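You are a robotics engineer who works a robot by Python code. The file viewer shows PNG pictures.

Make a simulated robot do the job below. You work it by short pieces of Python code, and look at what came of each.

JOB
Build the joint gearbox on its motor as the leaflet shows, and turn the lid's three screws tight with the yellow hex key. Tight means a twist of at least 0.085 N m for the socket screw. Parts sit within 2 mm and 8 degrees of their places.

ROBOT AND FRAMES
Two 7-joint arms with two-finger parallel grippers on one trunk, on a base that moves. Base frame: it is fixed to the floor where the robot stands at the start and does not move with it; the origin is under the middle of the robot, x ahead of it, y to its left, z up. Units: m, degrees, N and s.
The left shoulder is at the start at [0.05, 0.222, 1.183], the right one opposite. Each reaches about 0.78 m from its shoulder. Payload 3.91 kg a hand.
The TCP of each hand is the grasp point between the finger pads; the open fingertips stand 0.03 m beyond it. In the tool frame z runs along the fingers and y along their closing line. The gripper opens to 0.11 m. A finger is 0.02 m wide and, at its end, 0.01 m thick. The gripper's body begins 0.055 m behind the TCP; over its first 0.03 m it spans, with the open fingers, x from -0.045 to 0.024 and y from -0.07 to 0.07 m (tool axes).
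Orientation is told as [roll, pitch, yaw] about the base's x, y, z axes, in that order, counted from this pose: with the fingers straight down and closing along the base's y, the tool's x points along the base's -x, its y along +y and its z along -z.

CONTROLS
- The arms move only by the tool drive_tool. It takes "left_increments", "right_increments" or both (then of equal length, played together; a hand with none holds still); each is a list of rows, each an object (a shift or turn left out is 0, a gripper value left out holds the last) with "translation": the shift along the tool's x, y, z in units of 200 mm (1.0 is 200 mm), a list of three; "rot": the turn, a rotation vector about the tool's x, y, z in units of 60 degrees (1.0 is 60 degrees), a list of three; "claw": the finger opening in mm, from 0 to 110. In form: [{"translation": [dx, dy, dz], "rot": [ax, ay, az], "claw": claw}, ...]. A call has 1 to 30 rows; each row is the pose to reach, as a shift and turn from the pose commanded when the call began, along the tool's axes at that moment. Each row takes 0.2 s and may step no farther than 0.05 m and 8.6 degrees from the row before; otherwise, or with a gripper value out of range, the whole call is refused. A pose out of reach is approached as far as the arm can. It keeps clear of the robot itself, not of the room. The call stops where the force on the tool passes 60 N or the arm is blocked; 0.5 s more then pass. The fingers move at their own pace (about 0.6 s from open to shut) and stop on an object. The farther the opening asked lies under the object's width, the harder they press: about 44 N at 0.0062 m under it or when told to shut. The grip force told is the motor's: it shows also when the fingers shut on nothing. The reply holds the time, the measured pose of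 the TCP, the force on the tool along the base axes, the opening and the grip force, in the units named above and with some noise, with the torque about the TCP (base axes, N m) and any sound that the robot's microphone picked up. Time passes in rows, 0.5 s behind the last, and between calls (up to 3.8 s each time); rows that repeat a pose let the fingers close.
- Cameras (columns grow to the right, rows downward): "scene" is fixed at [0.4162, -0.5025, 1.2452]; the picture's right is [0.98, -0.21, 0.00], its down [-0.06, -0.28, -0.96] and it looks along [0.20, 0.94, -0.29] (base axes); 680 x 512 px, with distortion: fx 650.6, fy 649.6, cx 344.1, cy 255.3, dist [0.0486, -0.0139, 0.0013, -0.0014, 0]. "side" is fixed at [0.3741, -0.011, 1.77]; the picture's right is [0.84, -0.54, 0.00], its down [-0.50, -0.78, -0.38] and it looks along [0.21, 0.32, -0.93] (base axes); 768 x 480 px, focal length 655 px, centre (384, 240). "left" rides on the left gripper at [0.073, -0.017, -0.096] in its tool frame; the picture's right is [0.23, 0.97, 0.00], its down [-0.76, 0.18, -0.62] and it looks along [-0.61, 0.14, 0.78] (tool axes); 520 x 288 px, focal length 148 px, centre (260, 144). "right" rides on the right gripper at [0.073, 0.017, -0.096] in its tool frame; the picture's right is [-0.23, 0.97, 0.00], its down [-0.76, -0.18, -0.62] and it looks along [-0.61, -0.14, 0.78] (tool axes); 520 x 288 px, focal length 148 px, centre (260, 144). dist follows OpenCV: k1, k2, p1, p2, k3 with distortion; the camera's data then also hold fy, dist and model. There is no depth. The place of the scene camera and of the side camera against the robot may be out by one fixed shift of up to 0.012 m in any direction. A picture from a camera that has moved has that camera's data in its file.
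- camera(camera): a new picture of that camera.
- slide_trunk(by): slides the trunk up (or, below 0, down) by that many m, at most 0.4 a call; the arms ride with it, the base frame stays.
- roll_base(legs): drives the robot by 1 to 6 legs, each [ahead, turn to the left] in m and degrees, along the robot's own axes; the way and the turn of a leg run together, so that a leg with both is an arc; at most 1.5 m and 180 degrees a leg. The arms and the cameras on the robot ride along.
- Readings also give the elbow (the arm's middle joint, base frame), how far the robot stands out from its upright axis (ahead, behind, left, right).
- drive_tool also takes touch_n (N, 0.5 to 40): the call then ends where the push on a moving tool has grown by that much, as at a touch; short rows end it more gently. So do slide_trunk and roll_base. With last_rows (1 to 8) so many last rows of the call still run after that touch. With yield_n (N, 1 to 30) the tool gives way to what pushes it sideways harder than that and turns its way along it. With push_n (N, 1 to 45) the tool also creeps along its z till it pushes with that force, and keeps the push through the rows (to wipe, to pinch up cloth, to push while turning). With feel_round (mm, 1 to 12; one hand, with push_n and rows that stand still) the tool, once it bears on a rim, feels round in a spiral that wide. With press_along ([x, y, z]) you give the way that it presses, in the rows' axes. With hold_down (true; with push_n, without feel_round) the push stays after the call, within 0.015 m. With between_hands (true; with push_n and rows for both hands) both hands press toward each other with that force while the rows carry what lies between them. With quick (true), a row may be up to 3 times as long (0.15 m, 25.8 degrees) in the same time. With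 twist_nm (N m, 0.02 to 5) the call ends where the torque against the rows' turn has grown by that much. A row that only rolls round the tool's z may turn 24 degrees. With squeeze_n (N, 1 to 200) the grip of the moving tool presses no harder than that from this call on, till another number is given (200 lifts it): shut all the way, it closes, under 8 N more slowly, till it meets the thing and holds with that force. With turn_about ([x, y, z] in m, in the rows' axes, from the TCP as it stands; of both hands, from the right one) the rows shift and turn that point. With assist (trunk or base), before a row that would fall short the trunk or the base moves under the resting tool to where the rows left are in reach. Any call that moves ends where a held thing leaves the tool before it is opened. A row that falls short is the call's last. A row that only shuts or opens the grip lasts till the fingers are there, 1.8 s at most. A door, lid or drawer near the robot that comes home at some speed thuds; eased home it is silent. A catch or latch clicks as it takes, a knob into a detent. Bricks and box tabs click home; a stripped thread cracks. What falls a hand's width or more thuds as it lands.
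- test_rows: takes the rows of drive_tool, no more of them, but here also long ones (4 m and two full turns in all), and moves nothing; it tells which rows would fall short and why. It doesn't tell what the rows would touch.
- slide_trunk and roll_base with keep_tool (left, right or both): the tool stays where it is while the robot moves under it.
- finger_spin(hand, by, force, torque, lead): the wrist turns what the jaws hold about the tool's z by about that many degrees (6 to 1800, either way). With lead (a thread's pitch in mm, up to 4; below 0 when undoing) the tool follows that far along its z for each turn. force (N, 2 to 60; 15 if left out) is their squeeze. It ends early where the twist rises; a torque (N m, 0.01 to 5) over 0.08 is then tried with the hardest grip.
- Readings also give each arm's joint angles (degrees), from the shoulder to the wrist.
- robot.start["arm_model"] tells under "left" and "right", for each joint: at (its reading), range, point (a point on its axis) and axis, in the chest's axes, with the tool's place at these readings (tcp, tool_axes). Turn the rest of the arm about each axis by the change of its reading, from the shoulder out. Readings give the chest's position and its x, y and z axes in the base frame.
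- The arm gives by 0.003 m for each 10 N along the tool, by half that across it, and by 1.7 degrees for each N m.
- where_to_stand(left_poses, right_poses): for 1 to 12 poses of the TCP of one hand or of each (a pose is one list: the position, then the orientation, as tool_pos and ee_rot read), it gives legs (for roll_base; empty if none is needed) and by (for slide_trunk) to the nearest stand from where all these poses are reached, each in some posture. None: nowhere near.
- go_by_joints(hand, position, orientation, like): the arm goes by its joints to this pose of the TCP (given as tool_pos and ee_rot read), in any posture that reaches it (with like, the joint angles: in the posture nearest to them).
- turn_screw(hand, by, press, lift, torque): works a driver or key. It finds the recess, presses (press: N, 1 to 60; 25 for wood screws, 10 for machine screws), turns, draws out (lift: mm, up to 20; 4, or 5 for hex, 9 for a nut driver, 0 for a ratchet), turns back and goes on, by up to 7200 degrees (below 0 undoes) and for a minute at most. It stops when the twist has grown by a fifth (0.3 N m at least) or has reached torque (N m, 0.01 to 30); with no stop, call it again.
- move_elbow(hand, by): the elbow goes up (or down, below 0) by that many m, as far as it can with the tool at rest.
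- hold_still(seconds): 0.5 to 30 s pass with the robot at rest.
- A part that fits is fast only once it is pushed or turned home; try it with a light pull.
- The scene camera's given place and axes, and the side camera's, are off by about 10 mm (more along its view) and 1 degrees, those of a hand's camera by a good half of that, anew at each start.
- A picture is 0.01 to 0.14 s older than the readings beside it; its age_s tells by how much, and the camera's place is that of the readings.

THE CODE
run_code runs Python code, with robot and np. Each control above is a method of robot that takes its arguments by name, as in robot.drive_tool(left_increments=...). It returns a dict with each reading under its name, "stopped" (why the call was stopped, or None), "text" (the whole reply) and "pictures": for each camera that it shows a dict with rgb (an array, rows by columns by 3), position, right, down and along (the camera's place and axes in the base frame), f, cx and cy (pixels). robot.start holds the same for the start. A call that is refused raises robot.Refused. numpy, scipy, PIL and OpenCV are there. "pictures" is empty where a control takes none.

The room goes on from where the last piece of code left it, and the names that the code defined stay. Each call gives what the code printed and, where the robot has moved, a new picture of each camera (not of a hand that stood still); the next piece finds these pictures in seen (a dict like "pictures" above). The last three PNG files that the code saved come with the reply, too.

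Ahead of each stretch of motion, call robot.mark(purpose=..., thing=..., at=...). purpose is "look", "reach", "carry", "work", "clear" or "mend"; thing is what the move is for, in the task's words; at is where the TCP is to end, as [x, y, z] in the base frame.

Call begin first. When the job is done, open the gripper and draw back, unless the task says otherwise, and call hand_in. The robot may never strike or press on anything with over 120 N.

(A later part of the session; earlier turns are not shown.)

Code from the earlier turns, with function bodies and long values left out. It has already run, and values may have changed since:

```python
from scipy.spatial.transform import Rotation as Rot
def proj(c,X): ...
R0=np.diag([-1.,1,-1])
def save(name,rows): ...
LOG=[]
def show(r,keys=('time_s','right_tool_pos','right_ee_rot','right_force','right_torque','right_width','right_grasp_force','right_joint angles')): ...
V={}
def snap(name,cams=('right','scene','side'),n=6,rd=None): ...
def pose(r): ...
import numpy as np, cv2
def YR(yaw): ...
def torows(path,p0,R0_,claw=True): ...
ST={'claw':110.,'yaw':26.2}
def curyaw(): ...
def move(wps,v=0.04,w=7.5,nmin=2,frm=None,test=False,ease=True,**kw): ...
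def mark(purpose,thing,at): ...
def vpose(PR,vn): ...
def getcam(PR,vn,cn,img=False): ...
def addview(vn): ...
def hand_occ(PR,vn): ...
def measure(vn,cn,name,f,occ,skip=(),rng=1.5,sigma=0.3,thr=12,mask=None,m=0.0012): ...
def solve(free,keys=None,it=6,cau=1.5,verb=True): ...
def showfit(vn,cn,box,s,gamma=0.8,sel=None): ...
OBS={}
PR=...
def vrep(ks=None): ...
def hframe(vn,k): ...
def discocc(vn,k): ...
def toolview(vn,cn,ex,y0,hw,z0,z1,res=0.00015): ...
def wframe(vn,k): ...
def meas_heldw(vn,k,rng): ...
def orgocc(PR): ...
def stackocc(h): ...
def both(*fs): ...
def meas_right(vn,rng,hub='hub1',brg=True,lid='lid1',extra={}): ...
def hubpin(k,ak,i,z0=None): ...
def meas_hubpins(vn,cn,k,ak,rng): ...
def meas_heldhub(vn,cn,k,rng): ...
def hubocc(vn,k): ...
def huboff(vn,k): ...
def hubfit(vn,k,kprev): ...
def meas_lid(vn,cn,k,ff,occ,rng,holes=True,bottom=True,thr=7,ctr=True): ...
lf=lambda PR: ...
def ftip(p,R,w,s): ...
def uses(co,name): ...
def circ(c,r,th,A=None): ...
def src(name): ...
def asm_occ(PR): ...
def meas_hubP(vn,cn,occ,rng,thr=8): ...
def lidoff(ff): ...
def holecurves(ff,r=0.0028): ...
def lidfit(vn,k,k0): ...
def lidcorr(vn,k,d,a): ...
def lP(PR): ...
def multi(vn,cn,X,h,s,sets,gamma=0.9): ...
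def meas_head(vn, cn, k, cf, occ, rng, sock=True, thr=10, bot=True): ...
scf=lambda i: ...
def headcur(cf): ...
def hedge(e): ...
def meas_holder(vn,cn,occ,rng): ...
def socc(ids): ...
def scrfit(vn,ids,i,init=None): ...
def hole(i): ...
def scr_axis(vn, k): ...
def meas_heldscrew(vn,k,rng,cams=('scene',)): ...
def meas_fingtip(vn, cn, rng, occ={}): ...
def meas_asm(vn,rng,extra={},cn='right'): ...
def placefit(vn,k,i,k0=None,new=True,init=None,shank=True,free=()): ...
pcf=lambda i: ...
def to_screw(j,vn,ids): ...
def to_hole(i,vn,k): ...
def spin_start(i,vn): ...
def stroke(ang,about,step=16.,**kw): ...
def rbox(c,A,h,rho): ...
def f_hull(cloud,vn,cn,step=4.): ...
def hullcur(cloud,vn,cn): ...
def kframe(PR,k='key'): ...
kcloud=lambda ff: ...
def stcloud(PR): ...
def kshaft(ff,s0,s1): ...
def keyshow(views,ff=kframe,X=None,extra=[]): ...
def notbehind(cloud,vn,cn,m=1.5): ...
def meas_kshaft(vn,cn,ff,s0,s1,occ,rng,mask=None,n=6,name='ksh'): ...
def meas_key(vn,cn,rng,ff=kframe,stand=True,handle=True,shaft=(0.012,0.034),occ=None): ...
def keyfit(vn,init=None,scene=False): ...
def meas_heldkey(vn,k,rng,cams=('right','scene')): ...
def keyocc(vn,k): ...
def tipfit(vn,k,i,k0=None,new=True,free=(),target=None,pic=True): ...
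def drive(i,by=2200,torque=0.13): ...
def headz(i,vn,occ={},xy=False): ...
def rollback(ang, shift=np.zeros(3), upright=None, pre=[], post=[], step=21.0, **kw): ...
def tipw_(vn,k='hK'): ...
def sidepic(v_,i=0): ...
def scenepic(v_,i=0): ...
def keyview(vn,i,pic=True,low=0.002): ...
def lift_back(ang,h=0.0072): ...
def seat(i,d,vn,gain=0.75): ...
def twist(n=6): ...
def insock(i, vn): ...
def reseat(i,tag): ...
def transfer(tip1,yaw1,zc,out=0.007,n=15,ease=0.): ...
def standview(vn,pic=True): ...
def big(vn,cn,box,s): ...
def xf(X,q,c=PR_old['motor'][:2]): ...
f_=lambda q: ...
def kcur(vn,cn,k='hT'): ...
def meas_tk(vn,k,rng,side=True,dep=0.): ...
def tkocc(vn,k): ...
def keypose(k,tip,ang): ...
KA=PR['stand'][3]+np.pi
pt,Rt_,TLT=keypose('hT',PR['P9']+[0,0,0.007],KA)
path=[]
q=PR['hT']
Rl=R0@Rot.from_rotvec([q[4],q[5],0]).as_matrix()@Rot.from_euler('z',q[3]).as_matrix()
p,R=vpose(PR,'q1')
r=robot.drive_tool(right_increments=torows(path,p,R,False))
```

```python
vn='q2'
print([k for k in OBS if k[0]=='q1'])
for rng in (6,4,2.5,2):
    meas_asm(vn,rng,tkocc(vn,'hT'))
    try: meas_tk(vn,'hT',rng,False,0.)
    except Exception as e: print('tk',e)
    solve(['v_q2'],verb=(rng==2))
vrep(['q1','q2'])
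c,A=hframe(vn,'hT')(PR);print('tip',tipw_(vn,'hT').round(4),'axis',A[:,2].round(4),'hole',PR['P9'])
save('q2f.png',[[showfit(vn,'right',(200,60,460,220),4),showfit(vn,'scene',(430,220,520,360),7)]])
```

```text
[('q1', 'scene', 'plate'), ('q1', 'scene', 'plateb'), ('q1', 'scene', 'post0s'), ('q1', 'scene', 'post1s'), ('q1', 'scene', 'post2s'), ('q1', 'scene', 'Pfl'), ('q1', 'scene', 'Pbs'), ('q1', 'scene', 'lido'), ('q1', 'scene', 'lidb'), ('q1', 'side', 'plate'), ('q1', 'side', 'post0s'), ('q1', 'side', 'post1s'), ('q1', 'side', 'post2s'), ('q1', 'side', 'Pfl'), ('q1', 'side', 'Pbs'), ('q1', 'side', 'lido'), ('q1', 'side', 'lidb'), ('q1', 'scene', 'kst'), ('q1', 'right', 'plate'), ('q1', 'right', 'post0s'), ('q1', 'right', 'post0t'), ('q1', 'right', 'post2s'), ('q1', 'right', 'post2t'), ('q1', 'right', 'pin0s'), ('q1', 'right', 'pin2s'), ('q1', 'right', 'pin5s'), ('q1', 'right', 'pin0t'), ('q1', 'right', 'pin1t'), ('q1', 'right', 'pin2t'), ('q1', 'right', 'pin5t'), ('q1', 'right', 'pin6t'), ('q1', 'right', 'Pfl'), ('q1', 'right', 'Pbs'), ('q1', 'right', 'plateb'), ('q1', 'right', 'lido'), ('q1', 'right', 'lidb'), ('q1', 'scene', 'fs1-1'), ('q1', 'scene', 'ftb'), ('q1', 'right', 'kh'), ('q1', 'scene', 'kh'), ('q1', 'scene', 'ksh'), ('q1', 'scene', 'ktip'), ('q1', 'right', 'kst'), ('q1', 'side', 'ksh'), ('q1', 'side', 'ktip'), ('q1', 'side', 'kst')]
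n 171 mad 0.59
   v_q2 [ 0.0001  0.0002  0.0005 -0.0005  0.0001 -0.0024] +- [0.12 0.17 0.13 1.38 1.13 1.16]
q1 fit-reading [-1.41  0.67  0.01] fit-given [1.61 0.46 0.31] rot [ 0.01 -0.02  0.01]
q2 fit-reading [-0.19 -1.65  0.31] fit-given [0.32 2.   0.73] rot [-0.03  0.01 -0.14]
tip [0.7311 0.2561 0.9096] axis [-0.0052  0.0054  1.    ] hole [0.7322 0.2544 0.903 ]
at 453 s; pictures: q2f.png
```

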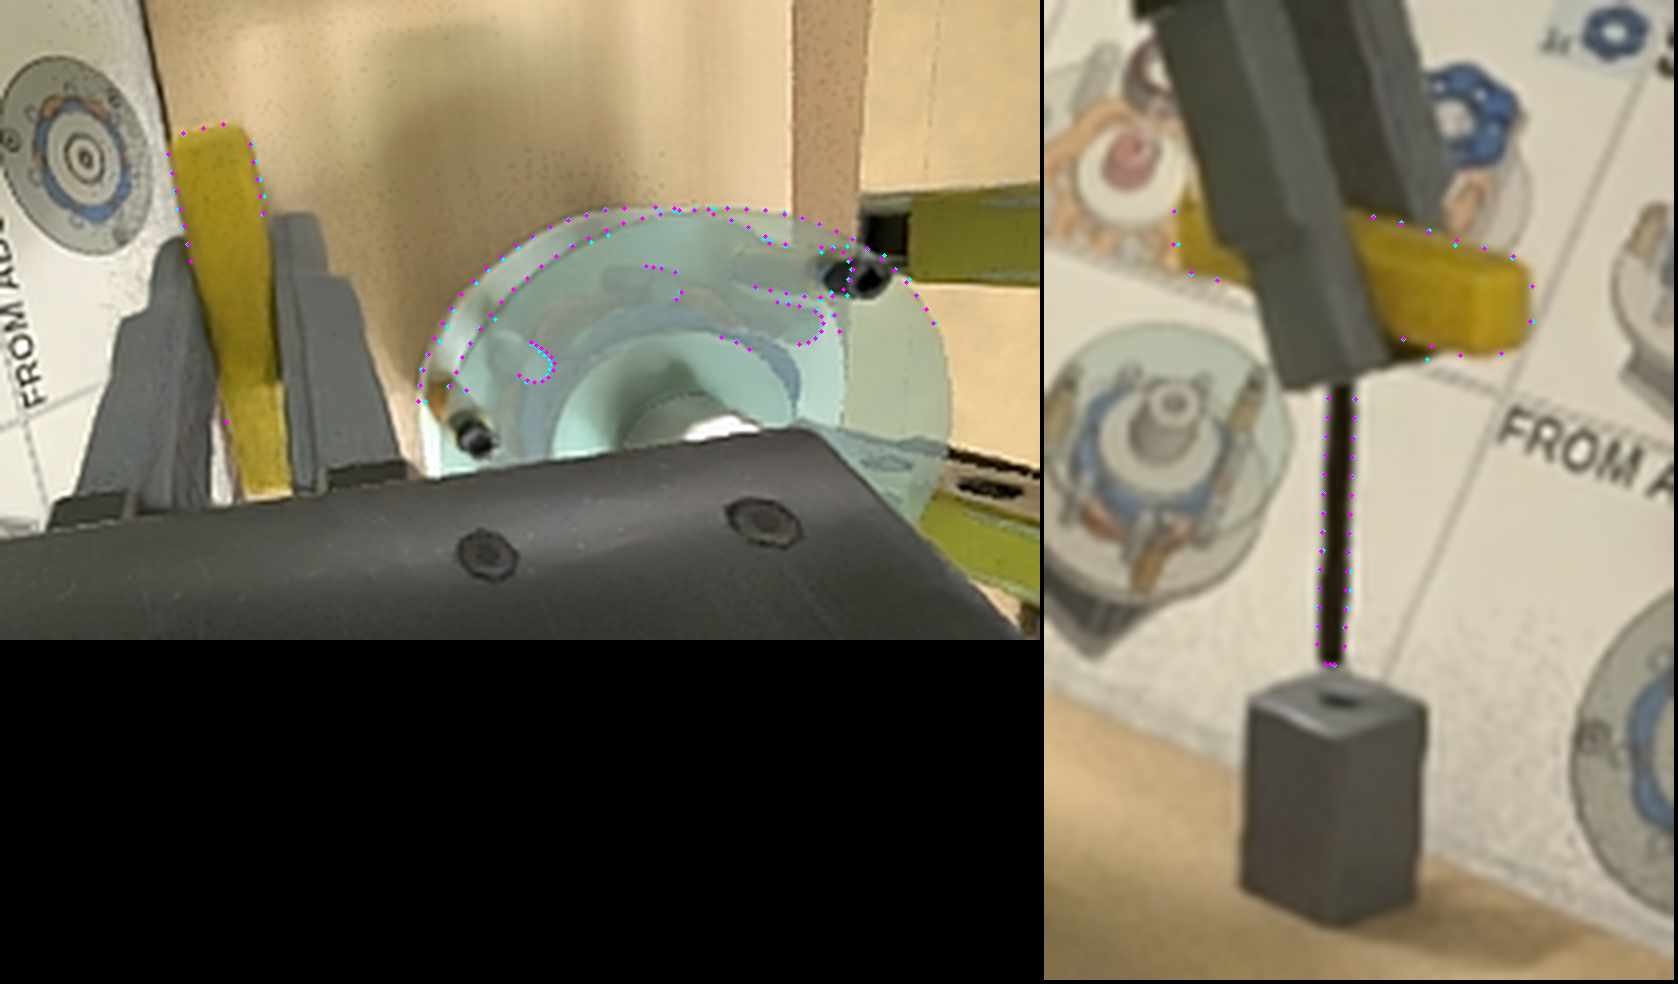

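```python
print(src('stcloud'))
import copy
PR_b=copy.deepcopy(PR)
o=hand_occ(PR,vn);c,A=hframe(vn,'hT')(PR);t_=tipw_(vn,'hT')
o['shaft']=(t_[0],t_[1],0.004,t_[2]-0.001,c[2])
measure(vn,'scene','kst',f_hull(stcloud,vn,'scene'),o,(),2,0.35,14)
solve(['v_q1','v_q2','hT','stand'])
vrep(['q1','q2'])
c,A=hframe(vn,'hT')(PR);print('tip',tipw_(vn,'hT').round(4),'axis',A[:,2].round(4),'hole',PR['P9'],PR['stand'])
cam=getcam(PR,vn,'scene',True)
box=(455,305,490,355);s=22
im=showfit(vn,'scene',box,s,sel=lambda k:k=='kst')
th=np.linspace(0,2*np.pi,24)
for ctr,col in ((PR['P9'],(0,255,0)),(np.r_[PR['stand'][:3]],(255,255,0))):
    X=ctr+0.0033*np.c_[np.cos(th),np.sin(th),0*th]
    for q_ in (proj(cam,X)-[box[0],box[1]]+.5)*s-.5: cv2.circle(im,tuple(np.round(q_).astype(int).tolist()),2,col,-1)
save('q2g.png',[[im,big(vn,'scene',box,s)]])
```

```text
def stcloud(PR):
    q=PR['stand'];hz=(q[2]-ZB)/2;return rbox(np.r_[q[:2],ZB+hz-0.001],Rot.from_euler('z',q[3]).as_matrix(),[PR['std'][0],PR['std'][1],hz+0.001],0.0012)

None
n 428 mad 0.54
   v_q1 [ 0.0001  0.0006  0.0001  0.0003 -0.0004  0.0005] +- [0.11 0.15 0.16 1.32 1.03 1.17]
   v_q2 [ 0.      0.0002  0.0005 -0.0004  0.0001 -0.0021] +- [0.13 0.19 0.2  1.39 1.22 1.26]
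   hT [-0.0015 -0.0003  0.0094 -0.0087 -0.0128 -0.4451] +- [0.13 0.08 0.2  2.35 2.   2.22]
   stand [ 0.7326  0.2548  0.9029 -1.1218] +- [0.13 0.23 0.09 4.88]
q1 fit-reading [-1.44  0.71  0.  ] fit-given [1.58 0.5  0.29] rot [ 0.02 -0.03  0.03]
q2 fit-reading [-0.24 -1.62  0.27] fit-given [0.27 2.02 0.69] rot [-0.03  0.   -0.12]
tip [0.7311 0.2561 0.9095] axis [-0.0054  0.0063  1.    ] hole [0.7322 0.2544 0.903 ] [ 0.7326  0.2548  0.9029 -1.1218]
at 453 s; pictures: q2g.png
```

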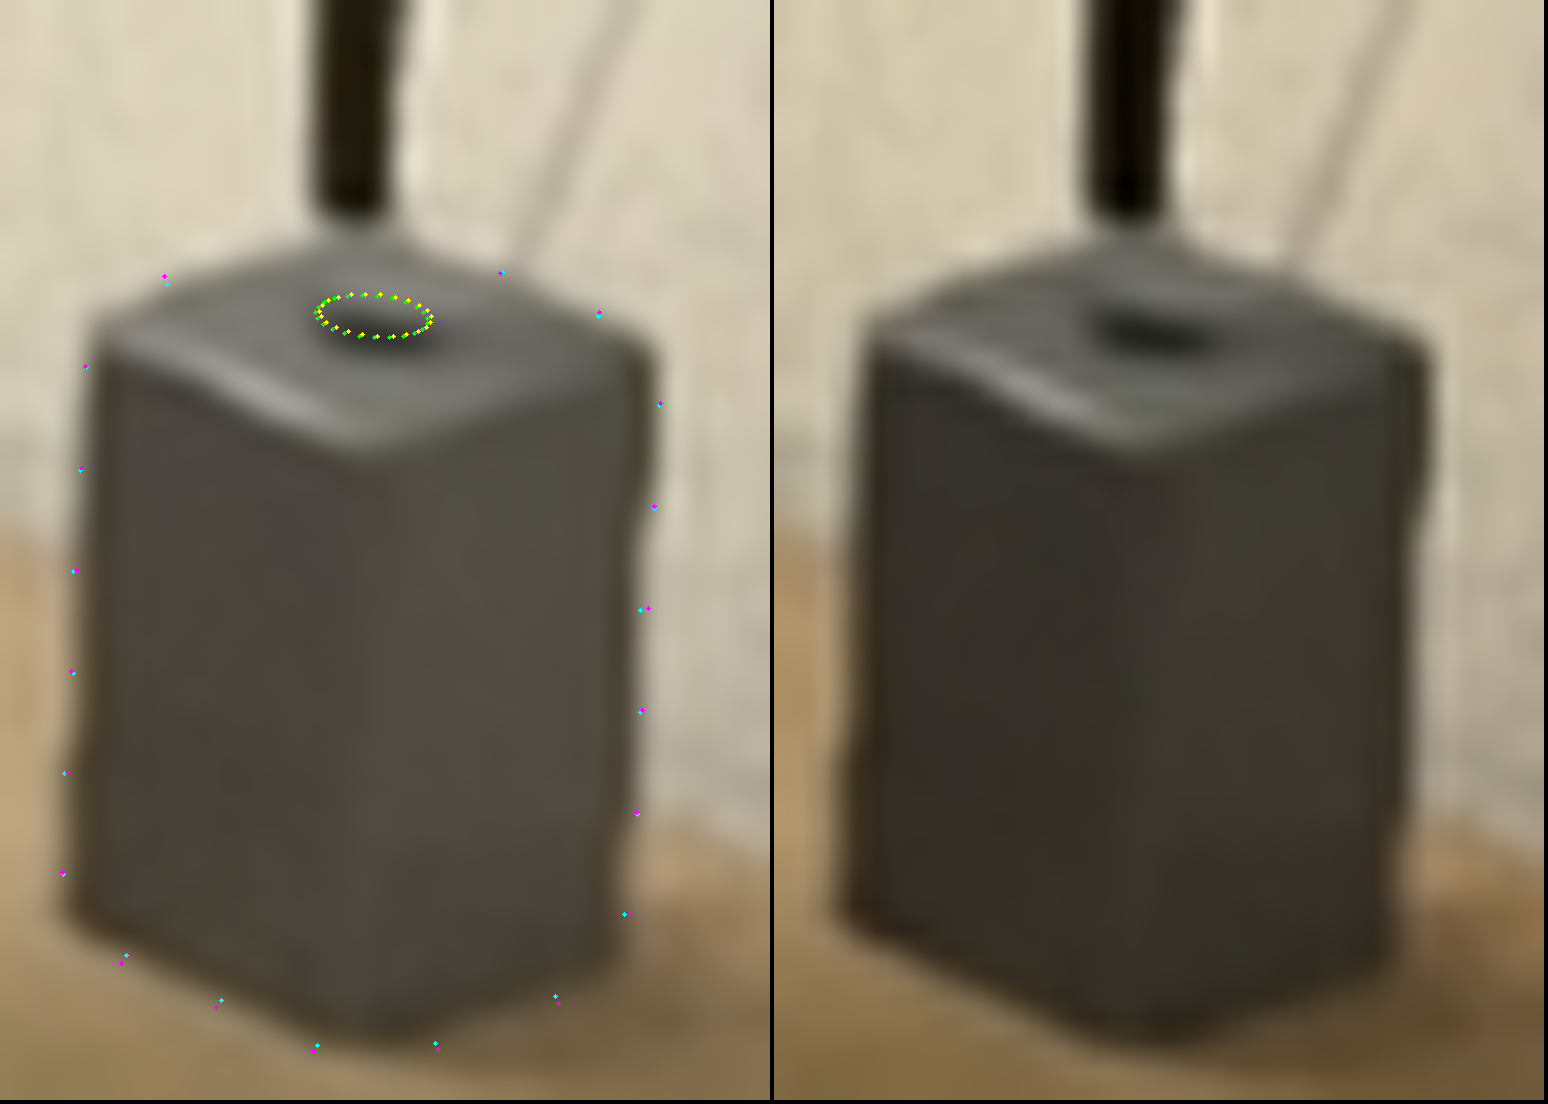

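```python
H=np.array([0.7323,0.2544,0.9025])
def keystep(vn,dtip,lean_gain=1.0,n=2,**kw):
    p,R=vpose(PR,vn);c,A=hframe(vn,'hT')(PR);t=tipw_(vn,'hT')
    rv=np.cross(A[:,2],[0,0,1])*lean_gain
    P=[]
    for i in range(n):
        s=(i+1)/n;Q=Rot.from_rotvec(rv*s).as_matrix();P.append((t+np.array(dtip)*s+Q@(p-t),Q@R,None))
    r=robot.drive_tool(right_increments=torows(P,p,R,False),**kw);LOG.append(r);show(r);return r
t=tipw_('q2','hT');d=(H-t)*0.85;d[2]=0.9050-t[2];print(d)
mark('carry','yellow hex key',[0.7309,0.2568,0.951])
keystep('q2',d,0.8)
def fitk(vn,dep=0.,rngs=(4,2.5,2)):
    for rng in rngs:
        meas_asm(vn,rng,tkocc(vn,'hT'))
        meas_tk(vn,'hT',rng,False,dep)
        solve(['v_'+vn],verb=False)
    vrep([vn]);c,A=hframe(vn,'hT')(PR);print('tip',tipw_(vn,'hT').round(4),'axis',A[:,2].round(4),'off',((tipw_(vn,'hT')-H)*1e3).round(2))
snap('q3');addview('q3');fitk('q3',0.001)
save('q3.png',[[showfit('q3','right',(200,60,460,220),3),showfit('q3','scene',(430,220,520,360),6),big('q3','scene',(455,300,490,335),20)]])
```

```text
[ 0.001  -0.0014 -0.0045]
None | time_s=453.9 tool_pos=[0.7311, 0.2575, 0.9921] ee_rot=[1.2, 25.3, 116.3] force=[0.4, 0.5, -0.6] torque=[0.0, 0.03, 0.03] width=0.015 grasp_force=44.1 joint angles=[89.1, 21.9, -93.2, 64.0, -107.7, 104.1, 130.4]
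    ["right joints allow a turn about the tool's z of: [40.0, -300.0]"]
q3 fit-reading [-0.62  0.03  0.32] fit-given [1.4  1.74 0.53] rot [-0.01 -0.02 -0.1 ]
tip [0.7315 0.2551 0.9052] axis [0.0043 0.0015 1.    ] off [-0.83  0.65  2.66]
at 454 s; pictures: scene, right, side
```

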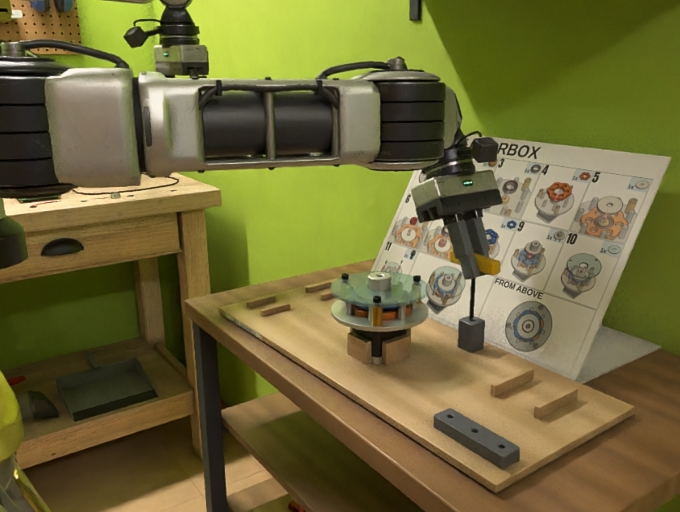

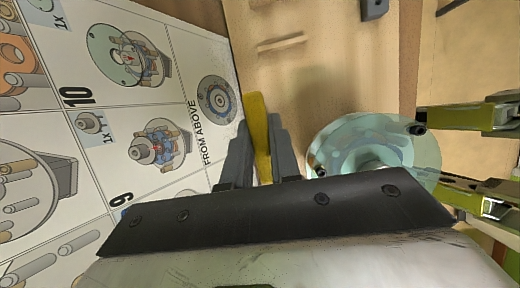

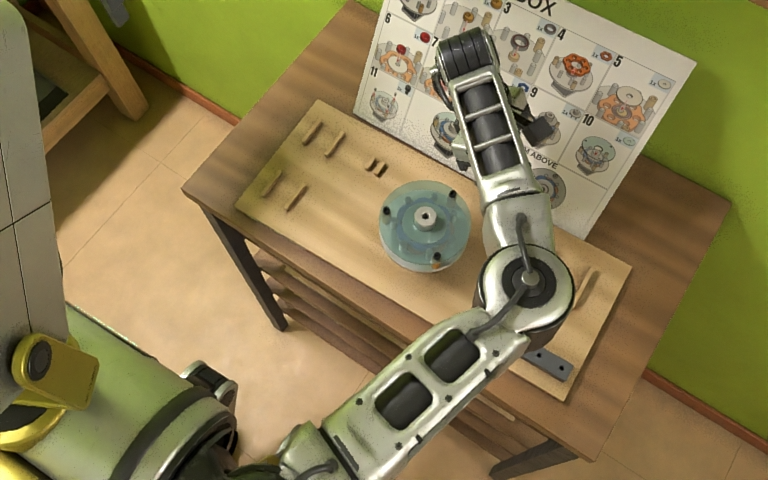

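```python
p,R=vpose(PR,'q3');t=tipw_('q3','hT');d=(H-t)*0.85
P=[(p+np.r_[d[:2],-0.0005],R,None)]+[(p+np.r_[d[:2],-z],R,None) for z in np.r_[0.002,0.004,0.007,np.linspace(0.011,t[2]-0.8625,8)]]
r=robot.drive_tool(right_increments=torows(P,p,R,False),touch_n=4);LOG.append(r);show(r)
snap('q4');addview('q4')
dep=max(0.001,0.9025-(t[2]+r['right_tool_pos'][2]-V['q3']['r']['right_tool_pos'][2]));print('dep',dep)
fitk('q4',dep)
save('kq4.png',[[showfit('q4','right',(200,60,460,220),3),showfit('q4','scene',(430,220,520,360),6),big('q4','scene',(455,300,490,335),20)]])
```

```text
None | time_s=456.6 tool_pos=[0.7329, 0.2579, 0.9501] ee_rot=[1.3, 25.7, 116.5] force=[0.2, -1.3, 0.5] torque=[-0.1, 0.03, -0.06] width=0.015 grasp_force=43.6 joint angles=[85.1, 20.9, -94.6, 61.7, -109.6, 100.0, 130.8]
    ["right joints allow a turn about the tool's z of: [40.0, -300.0]"]
dep 0.039337770026592334
q4 fit-reading [-0.75 -0.79  0.2 ] fit-given [0.88 1.37 0.41] rot [ 0.04 -0.06 -0.03]
tip [0.7331 0.2544 0.863 ] axis [0.0053 0.0044 1.    ] off [  0.76  -0.02 -39.46]
at 457 s; pictures: scene, right, side
```

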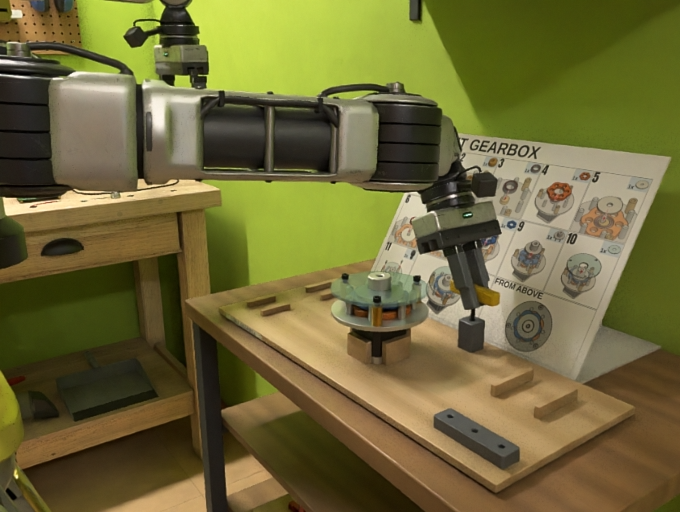

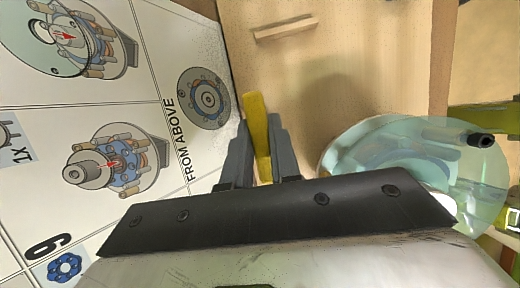

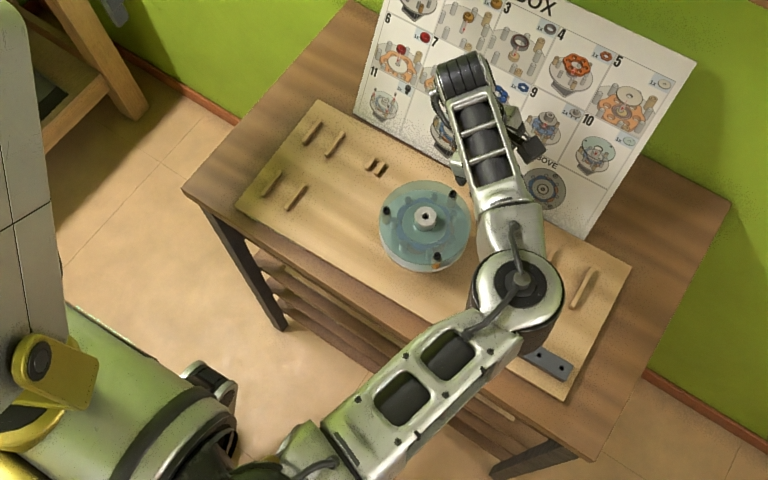

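```python
mark('clear','yellow hex key',[0.62,0.13,1.13])
r=robot.drive_tool(right_increments=[{'claw':36}]);LOG.append(r);ST['claw']=36;show(r)
snap('q5');addview('q5')
print(src('plan'))
save('key_released_q5.png',[[big('q5','right',(180,60,340,200),5),big('q5','scene',(430,240,520,360),6)]])
```

```text
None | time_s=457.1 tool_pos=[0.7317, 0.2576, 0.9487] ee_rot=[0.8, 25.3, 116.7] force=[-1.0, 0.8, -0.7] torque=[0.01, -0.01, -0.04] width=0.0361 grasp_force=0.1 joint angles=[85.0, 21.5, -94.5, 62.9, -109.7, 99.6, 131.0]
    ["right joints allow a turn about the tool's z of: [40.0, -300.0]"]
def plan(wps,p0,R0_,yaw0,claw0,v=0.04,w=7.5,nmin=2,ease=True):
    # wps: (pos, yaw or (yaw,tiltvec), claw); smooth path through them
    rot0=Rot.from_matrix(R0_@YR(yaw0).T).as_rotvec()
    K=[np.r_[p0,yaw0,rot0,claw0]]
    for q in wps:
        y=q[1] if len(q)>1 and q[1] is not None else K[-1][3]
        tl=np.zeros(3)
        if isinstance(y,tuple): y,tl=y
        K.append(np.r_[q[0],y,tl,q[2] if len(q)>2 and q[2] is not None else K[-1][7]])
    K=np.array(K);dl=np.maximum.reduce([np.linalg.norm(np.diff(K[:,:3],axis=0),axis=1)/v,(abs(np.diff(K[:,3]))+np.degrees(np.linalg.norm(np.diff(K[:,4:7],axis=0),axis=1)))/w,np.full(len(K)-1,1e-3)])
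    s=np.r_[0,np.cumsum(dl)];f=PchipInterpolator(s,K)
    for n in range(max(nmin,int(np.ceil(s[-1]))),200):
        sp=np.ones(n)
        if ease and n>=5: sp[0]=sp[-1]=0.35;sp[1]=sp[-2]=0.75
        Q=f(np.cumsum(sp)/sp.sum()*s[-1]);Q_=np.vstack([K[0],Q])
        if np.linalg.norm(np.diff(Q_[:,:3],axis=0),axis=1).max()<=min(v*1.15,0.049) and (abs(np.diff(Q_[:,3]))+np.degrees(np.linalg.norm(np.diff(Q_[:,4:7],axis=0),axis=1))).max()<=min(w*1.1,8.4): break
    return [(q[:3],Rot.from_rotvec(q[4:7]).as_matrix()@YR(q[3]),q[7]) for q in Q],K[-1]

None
at 457 s; pictures: scene, right, side, key_released_q5.png
```

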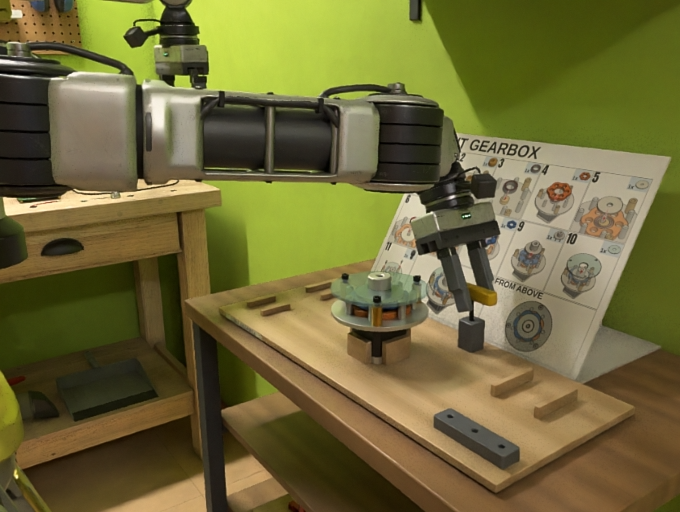

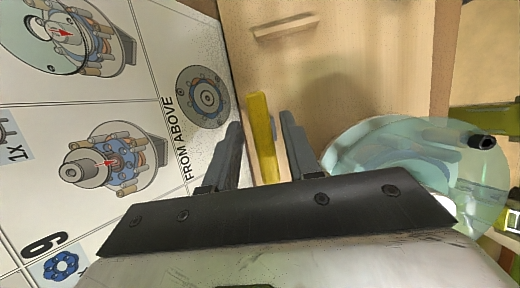

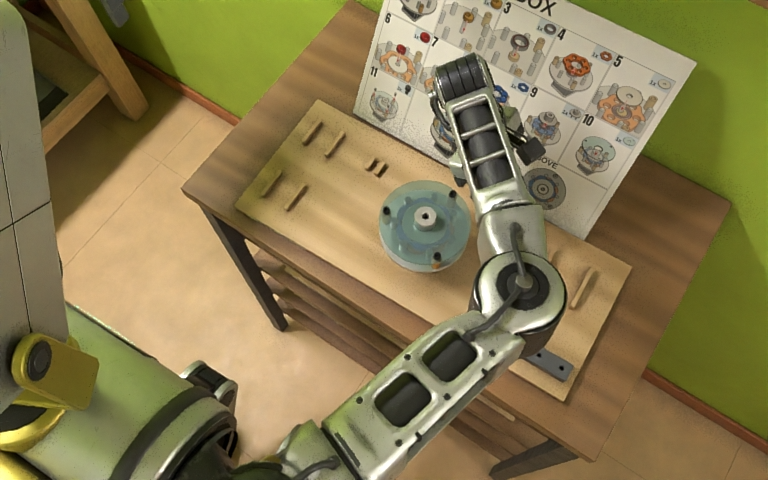

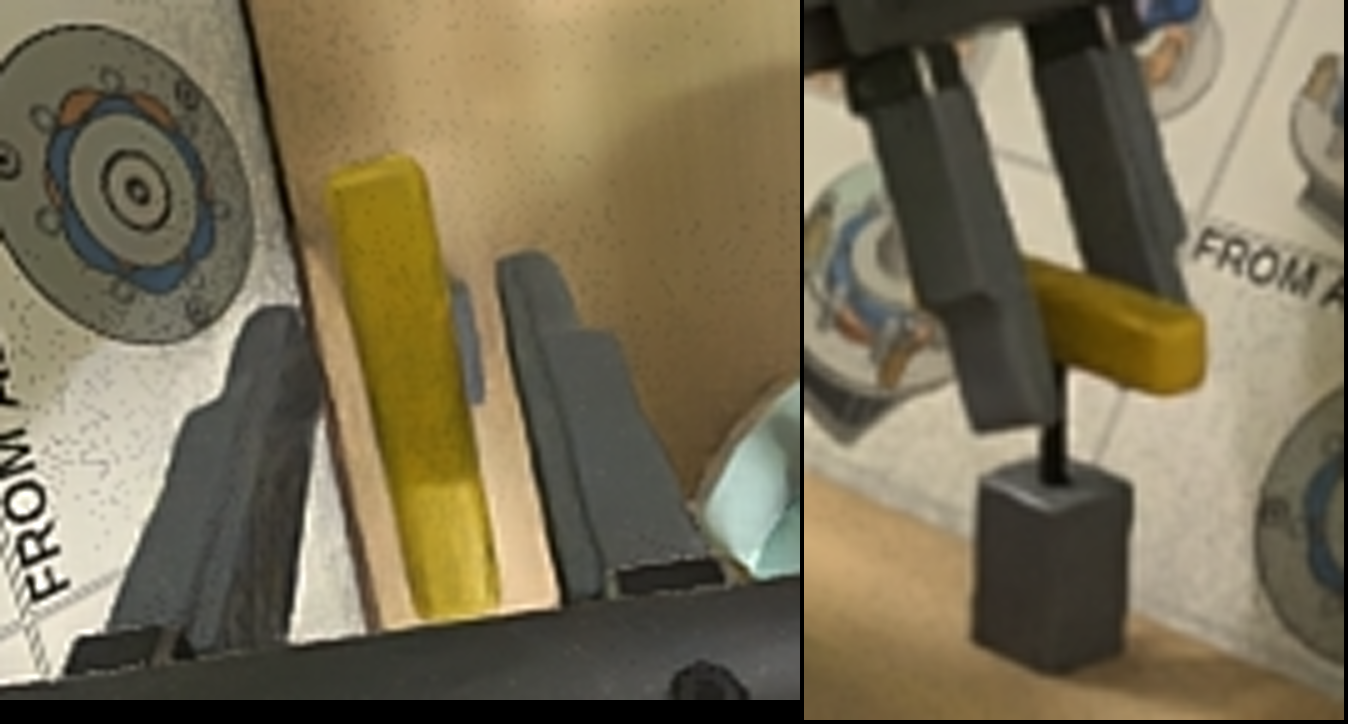

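```python
p,R=pose(LOG[-1]);y0=curyaw();tl0=Rot.from_matrix(R@YR(y0).T).as_rotvec();print(y0,ST,np.degrees(tl0))
wps=[(p+[0,0,0.035],(y0,tl0),36),(p+[0,0,0.065],(y0,tl0),36),(np.array([0.705,0.215,1.075]),(y0-4,tl0*0.55),70),(np.array([0.61,0.06,1.11]),(y0-18,np.zeros(3)),110)]
pa=move(wps,test=True)
for q in pa: print(q[0].round(4),round(q[2]),q[1][:,2].round(2))
```

```text
-243.6419044515486 {'claw': 36, 'yaw': np.float64(-246.84777819453888)} [-22.9872 -10.596    0.1597]
11 every row is in reach
[0.7317 0.2576 0.9613] 36 [ 0.18 -0.39 -0.9 ]
[0.7317 0.2576 0.9885] 36 [ 0.18 -0.39 -0.9 ]
[0.7309 0.2563 1.0234] 37 [ 0.18 -0.38 -0.91]
[0.7199 0.2389 1.0547] 53 [ 0.14 -0.3  -0.94]
[0.7046 0.2144 1.0753] 70 [ 0.1  -0.22 -0.97]
[0.6897 0.1904 1.0864] 81 [ 0.07 -0.16 -0.98]
[0.6731 0.1633 1.0958] 90 [ 0.05 -0.11 -0.99]
[0.6547 0.1333 1.1032] 99 [ 0.03 -0.06 -1.  ]
[0.6344 0.1001 1.108 ] 105 [ 0.01 -0.03 -1.  ]
[0.618  0.0732 1.1098] 109 [ 0.   -0.01 -1.  ]
[0.61 0.06 1.11] 110 [-0.  0. -1.]
at 457 s; pictures: scene, side
```

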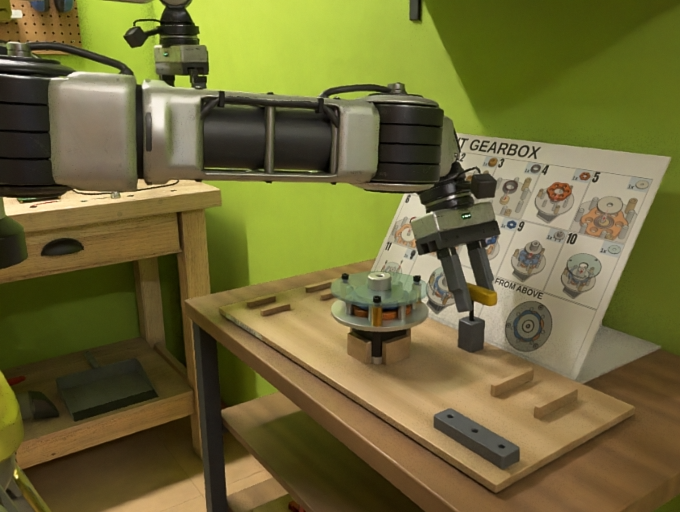

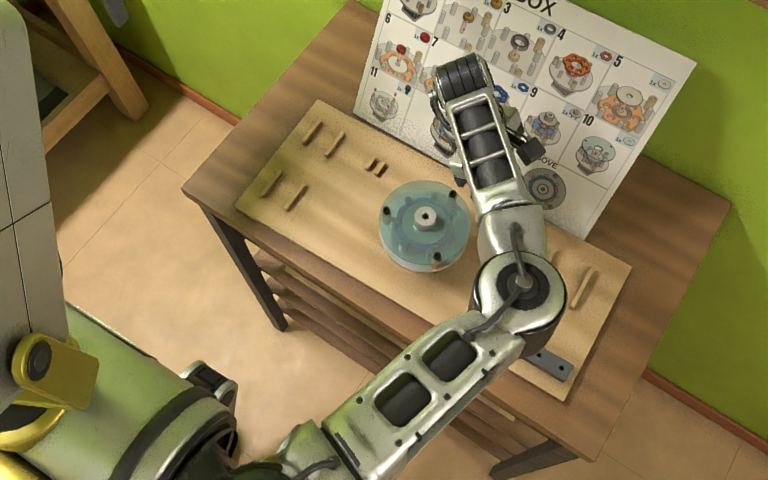

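```python
mark('clear','yellow hex key',[0.61,0.06,1.11])
r=move(wps)
snap('end');addview('end')
save('final_check.png',[[big('end','scene',(320,250,520,380),5),big('end','side',(365,160,545,290),5)]])
print(r['text'])
```

```text
None | time_s=459.9 tool_pos=[0.6099, 0.0602, 1.1094] ee_rot=[-0.3, 0.1, 98.1] force=[-0.3, 0.3, 0.4] torque=[-0.01, 0.03, -0.01] width=0.109 grasp_force=0.0 joint angles=[104.3, 75.6, -82.7, 114.2, -78.0, 107.5, 148.6]
    ["right joints allow a turn about the tool's z of: [20.0, -320.0]"]
time_s: 459.9
left_tool_pos: [0.3684, 0.6935, 1.1546]
left_ee_rot: [0.0, 0.1, 26.1]
left_force: [0.1, 0.1, -0.6]
left_torque: [0.0, 0.04, 0.0]
left_width: 0.1098
left_grasp_force: 0.0
left_joint angles: [-27.0, 130.4, 32.7, 96.5, 125.0, -85.3, 25.8]
left_elbow: [0.0819, 0.6764, 1.3548]
right_tool_pos: [0.6099, 0.0602, 1.1094]
right_ee_rot: [-0.3, 0.1, 98.1]
right_force: [-0.3, 0.3, 0.4]
right_torque: [-0.01, 0.03, -0.01]
right_width: 0.109
right_grasp_force: 0.0
right_joint angles: [104.3, 75.6, -82.7, 114.2, -78.0, 107.5, 148.6]
right_elbow: [0.4836, -0.1848, 1.2097]
right joints allow a turn about the tool's z of: [20.0, -320.0]
trunk travel left (down, up): [-0.426, 0.057]
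robot x, y, heading: [0.1348, 0.2078, 26.1]
stands out: [0.468, 0.293, 0.515, 0.569]
chest position: [0.1346, 0.2066, 1.1866]
chest axes: [[0.8974, 0.4413, -0.0001], [-0.4413, 0.8974, -0.0001], [0.0001, 0.0001, 1.0]]
at 460 s; pictures: scene, right, side, final_check.png
```

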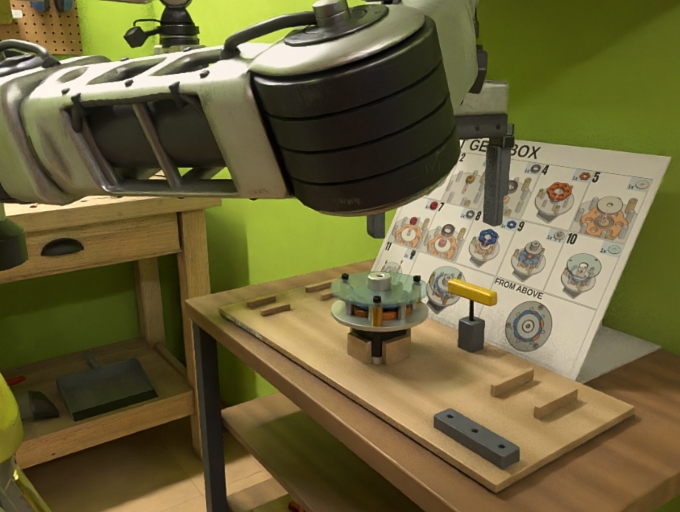

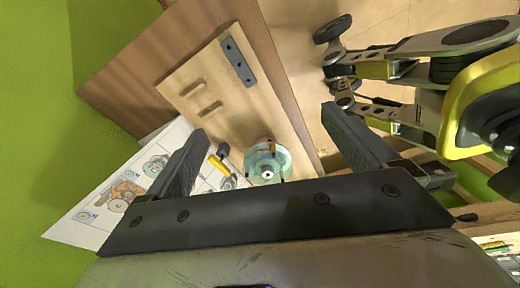

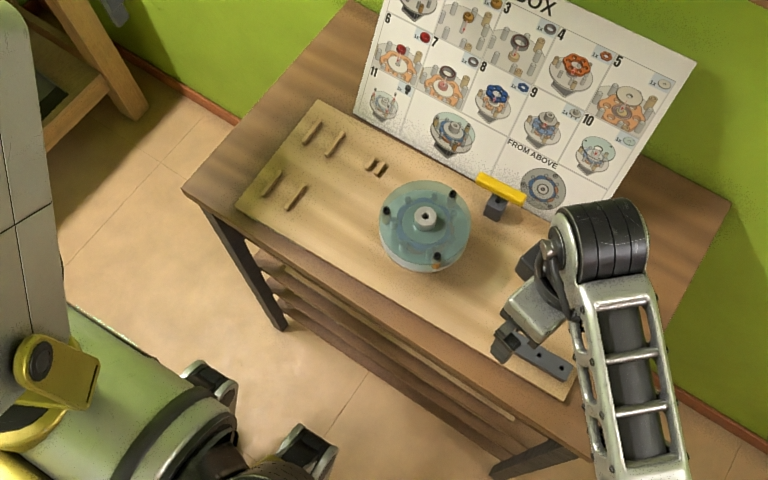

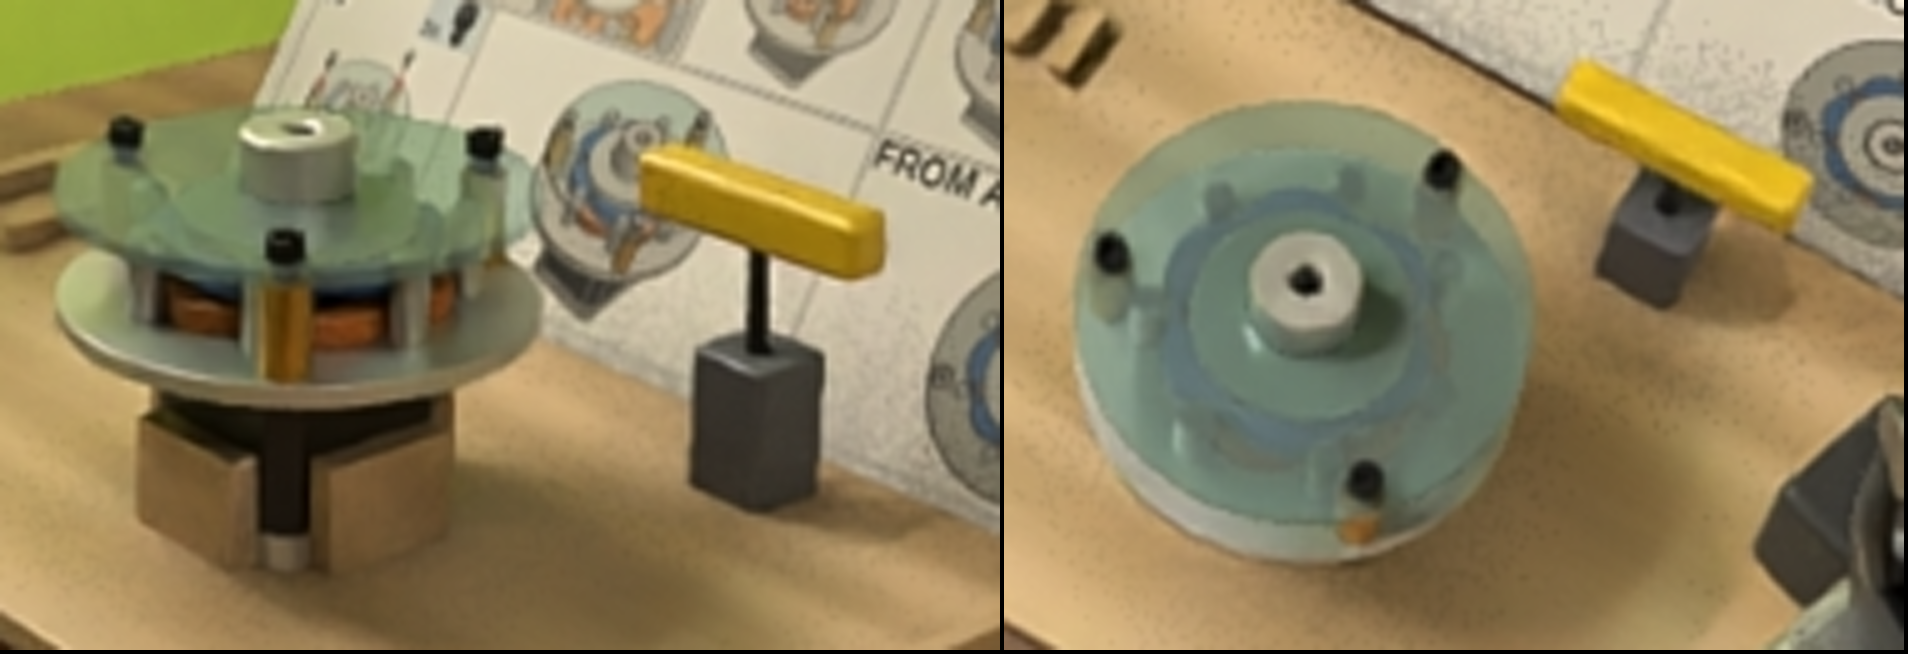

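```python
for r in LOG[-22:-4]:
    print(r['time_s'],np.round(r['right_tool_pos'],4),np.round(r['right_ee_rot'],1),'F',np.round(r['right_force'],1),'T',np.round(r['right_torque'],2),'j7',r['right_joint angles'][-1],r['stopped'])
print([k for k in PR if 'scr' in k.lower() or k.startswith('S')])
```

```text
400.7 [0.5736 0.2178 1.0529] [ 0.2  0.3 62.5] F [ 0.1 -0.2 -0.5] T [ 0.02  0.   -0.01] j7 -151.0 None
402.1 [0.5734 0.2184 1.047 ] [ 0.2  0.2 62.5] F [-1.3  0.7  5.9] T [0.   0.15 0.02] j7 -151.2 None
406.4 [0.5726 0.2168 1.0471] [  0.3  -0.6 120.8] F [-2.   0.5  6.7] T [0.01 0.14 0.03] j7 150.4 None
410.0 [0.5747 0.218  1.0527] [ 0.1  0.2 62.5] F [ 0.2  0.1 -0.3] T [0.02 0.   0.  ] j7 -151.1 None
411.1 [0.5746 0.2174 1.0466] [ 0.2  0.2 62.5] F [0.1 0.  4.7] T [-0.04 -0.01  0.04] j7 -151.2 None
415.4 [0.5716 0.2179 1.0468] [  0.1   0.1 120.7] F [-1.2 -0.4  4.9] T [-0.04  0.1   0.01] j7 151.0 None
419.2 [0.5731 0.2182 1.0519] [-0.1  0.1 62.7] F [0.2 0.3 0.1] T [ 0.03 -0.01  0.03] j7 -151.0 None
420.6 [0.5733 0.2177 1.0462] [-0.1  0.2 62.6] F [-0.5 -0.4  7. ] T [-0.05  0.04  0.01] j7 -151.2 None
424.9 [0.5714 0.2174 1.0449] [  0.   -0.1 120.8] F [ 0.4 -0.2  4.1] T [-0.01 -0.02  0.01] j7 150.9 None
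428.6 [0.5721 0.2175 1.0505] [ 0.1  0.1 62.6] F [ 0.   0.  -0.2] T [ 0.   -0.01  0.02] j7 -151.1 None
430.0 [0.5734 0.2183 1.0453] [ 0.   0.1 62.4] F [ 0.7 -2.2  7.8] T [-0.21  0.08  0.01] j7 -151.0 None
434.9 [0.5714 0.2175 1.0445] [  0.2  -0.2 120.5] F [-0.6 -1.2  6.3] T [-0.09 -0.03  0.01] j7 151.0 None
438.3 [0.574  0.2173 1.0505] [-0.1  0.4  3.5] F [ 0.   0.1 -0.1] T [-0.01 -0.02  0.02] j7 -92.2 None
439.6 [0.5738 0.2176 1.0445] [-0.1  0.3  3.5] F [-0.8 -0.4  7.4] T [-0.02  0.05  0.01] j7 -92.5 None
444.9 [0.5717 0.2156 1.0435] [  -0.3    0.  -132.1] F [ 1.2  0.1 -0.2] T [ 0.01 -0.02  0.04] j7 43.3 stopped in row 19 (right hand): the torque grew by the amount asked; the commanded pose is now the measured one
446.9 [0.5719 0.2158 1.0434] [  -0.4   -0.3 -139.7] F [-1.6 -0.3  7.4] T [-0.13  0.13  0.17] j7 50.8 None
451.1 [0.7149 0.246  0.9971] [  0.3  -0.4 112.7] F [-0.4  0.3  0.2] T [0.04 0.01 0.01] j7 131.8 None
453.1 [0.7295 0.2606 0.9965] [  0.7  25.8 116.7] F [0.6 0.2 0. ] T [ 0.   -0.01 -0.01] j7 130.6 None
['scr1', 'scr2', 'scr3']
at 460 s; pictures: none, as the robot has not moved
```

Request:
hand_in()

```text
Handed in.
```

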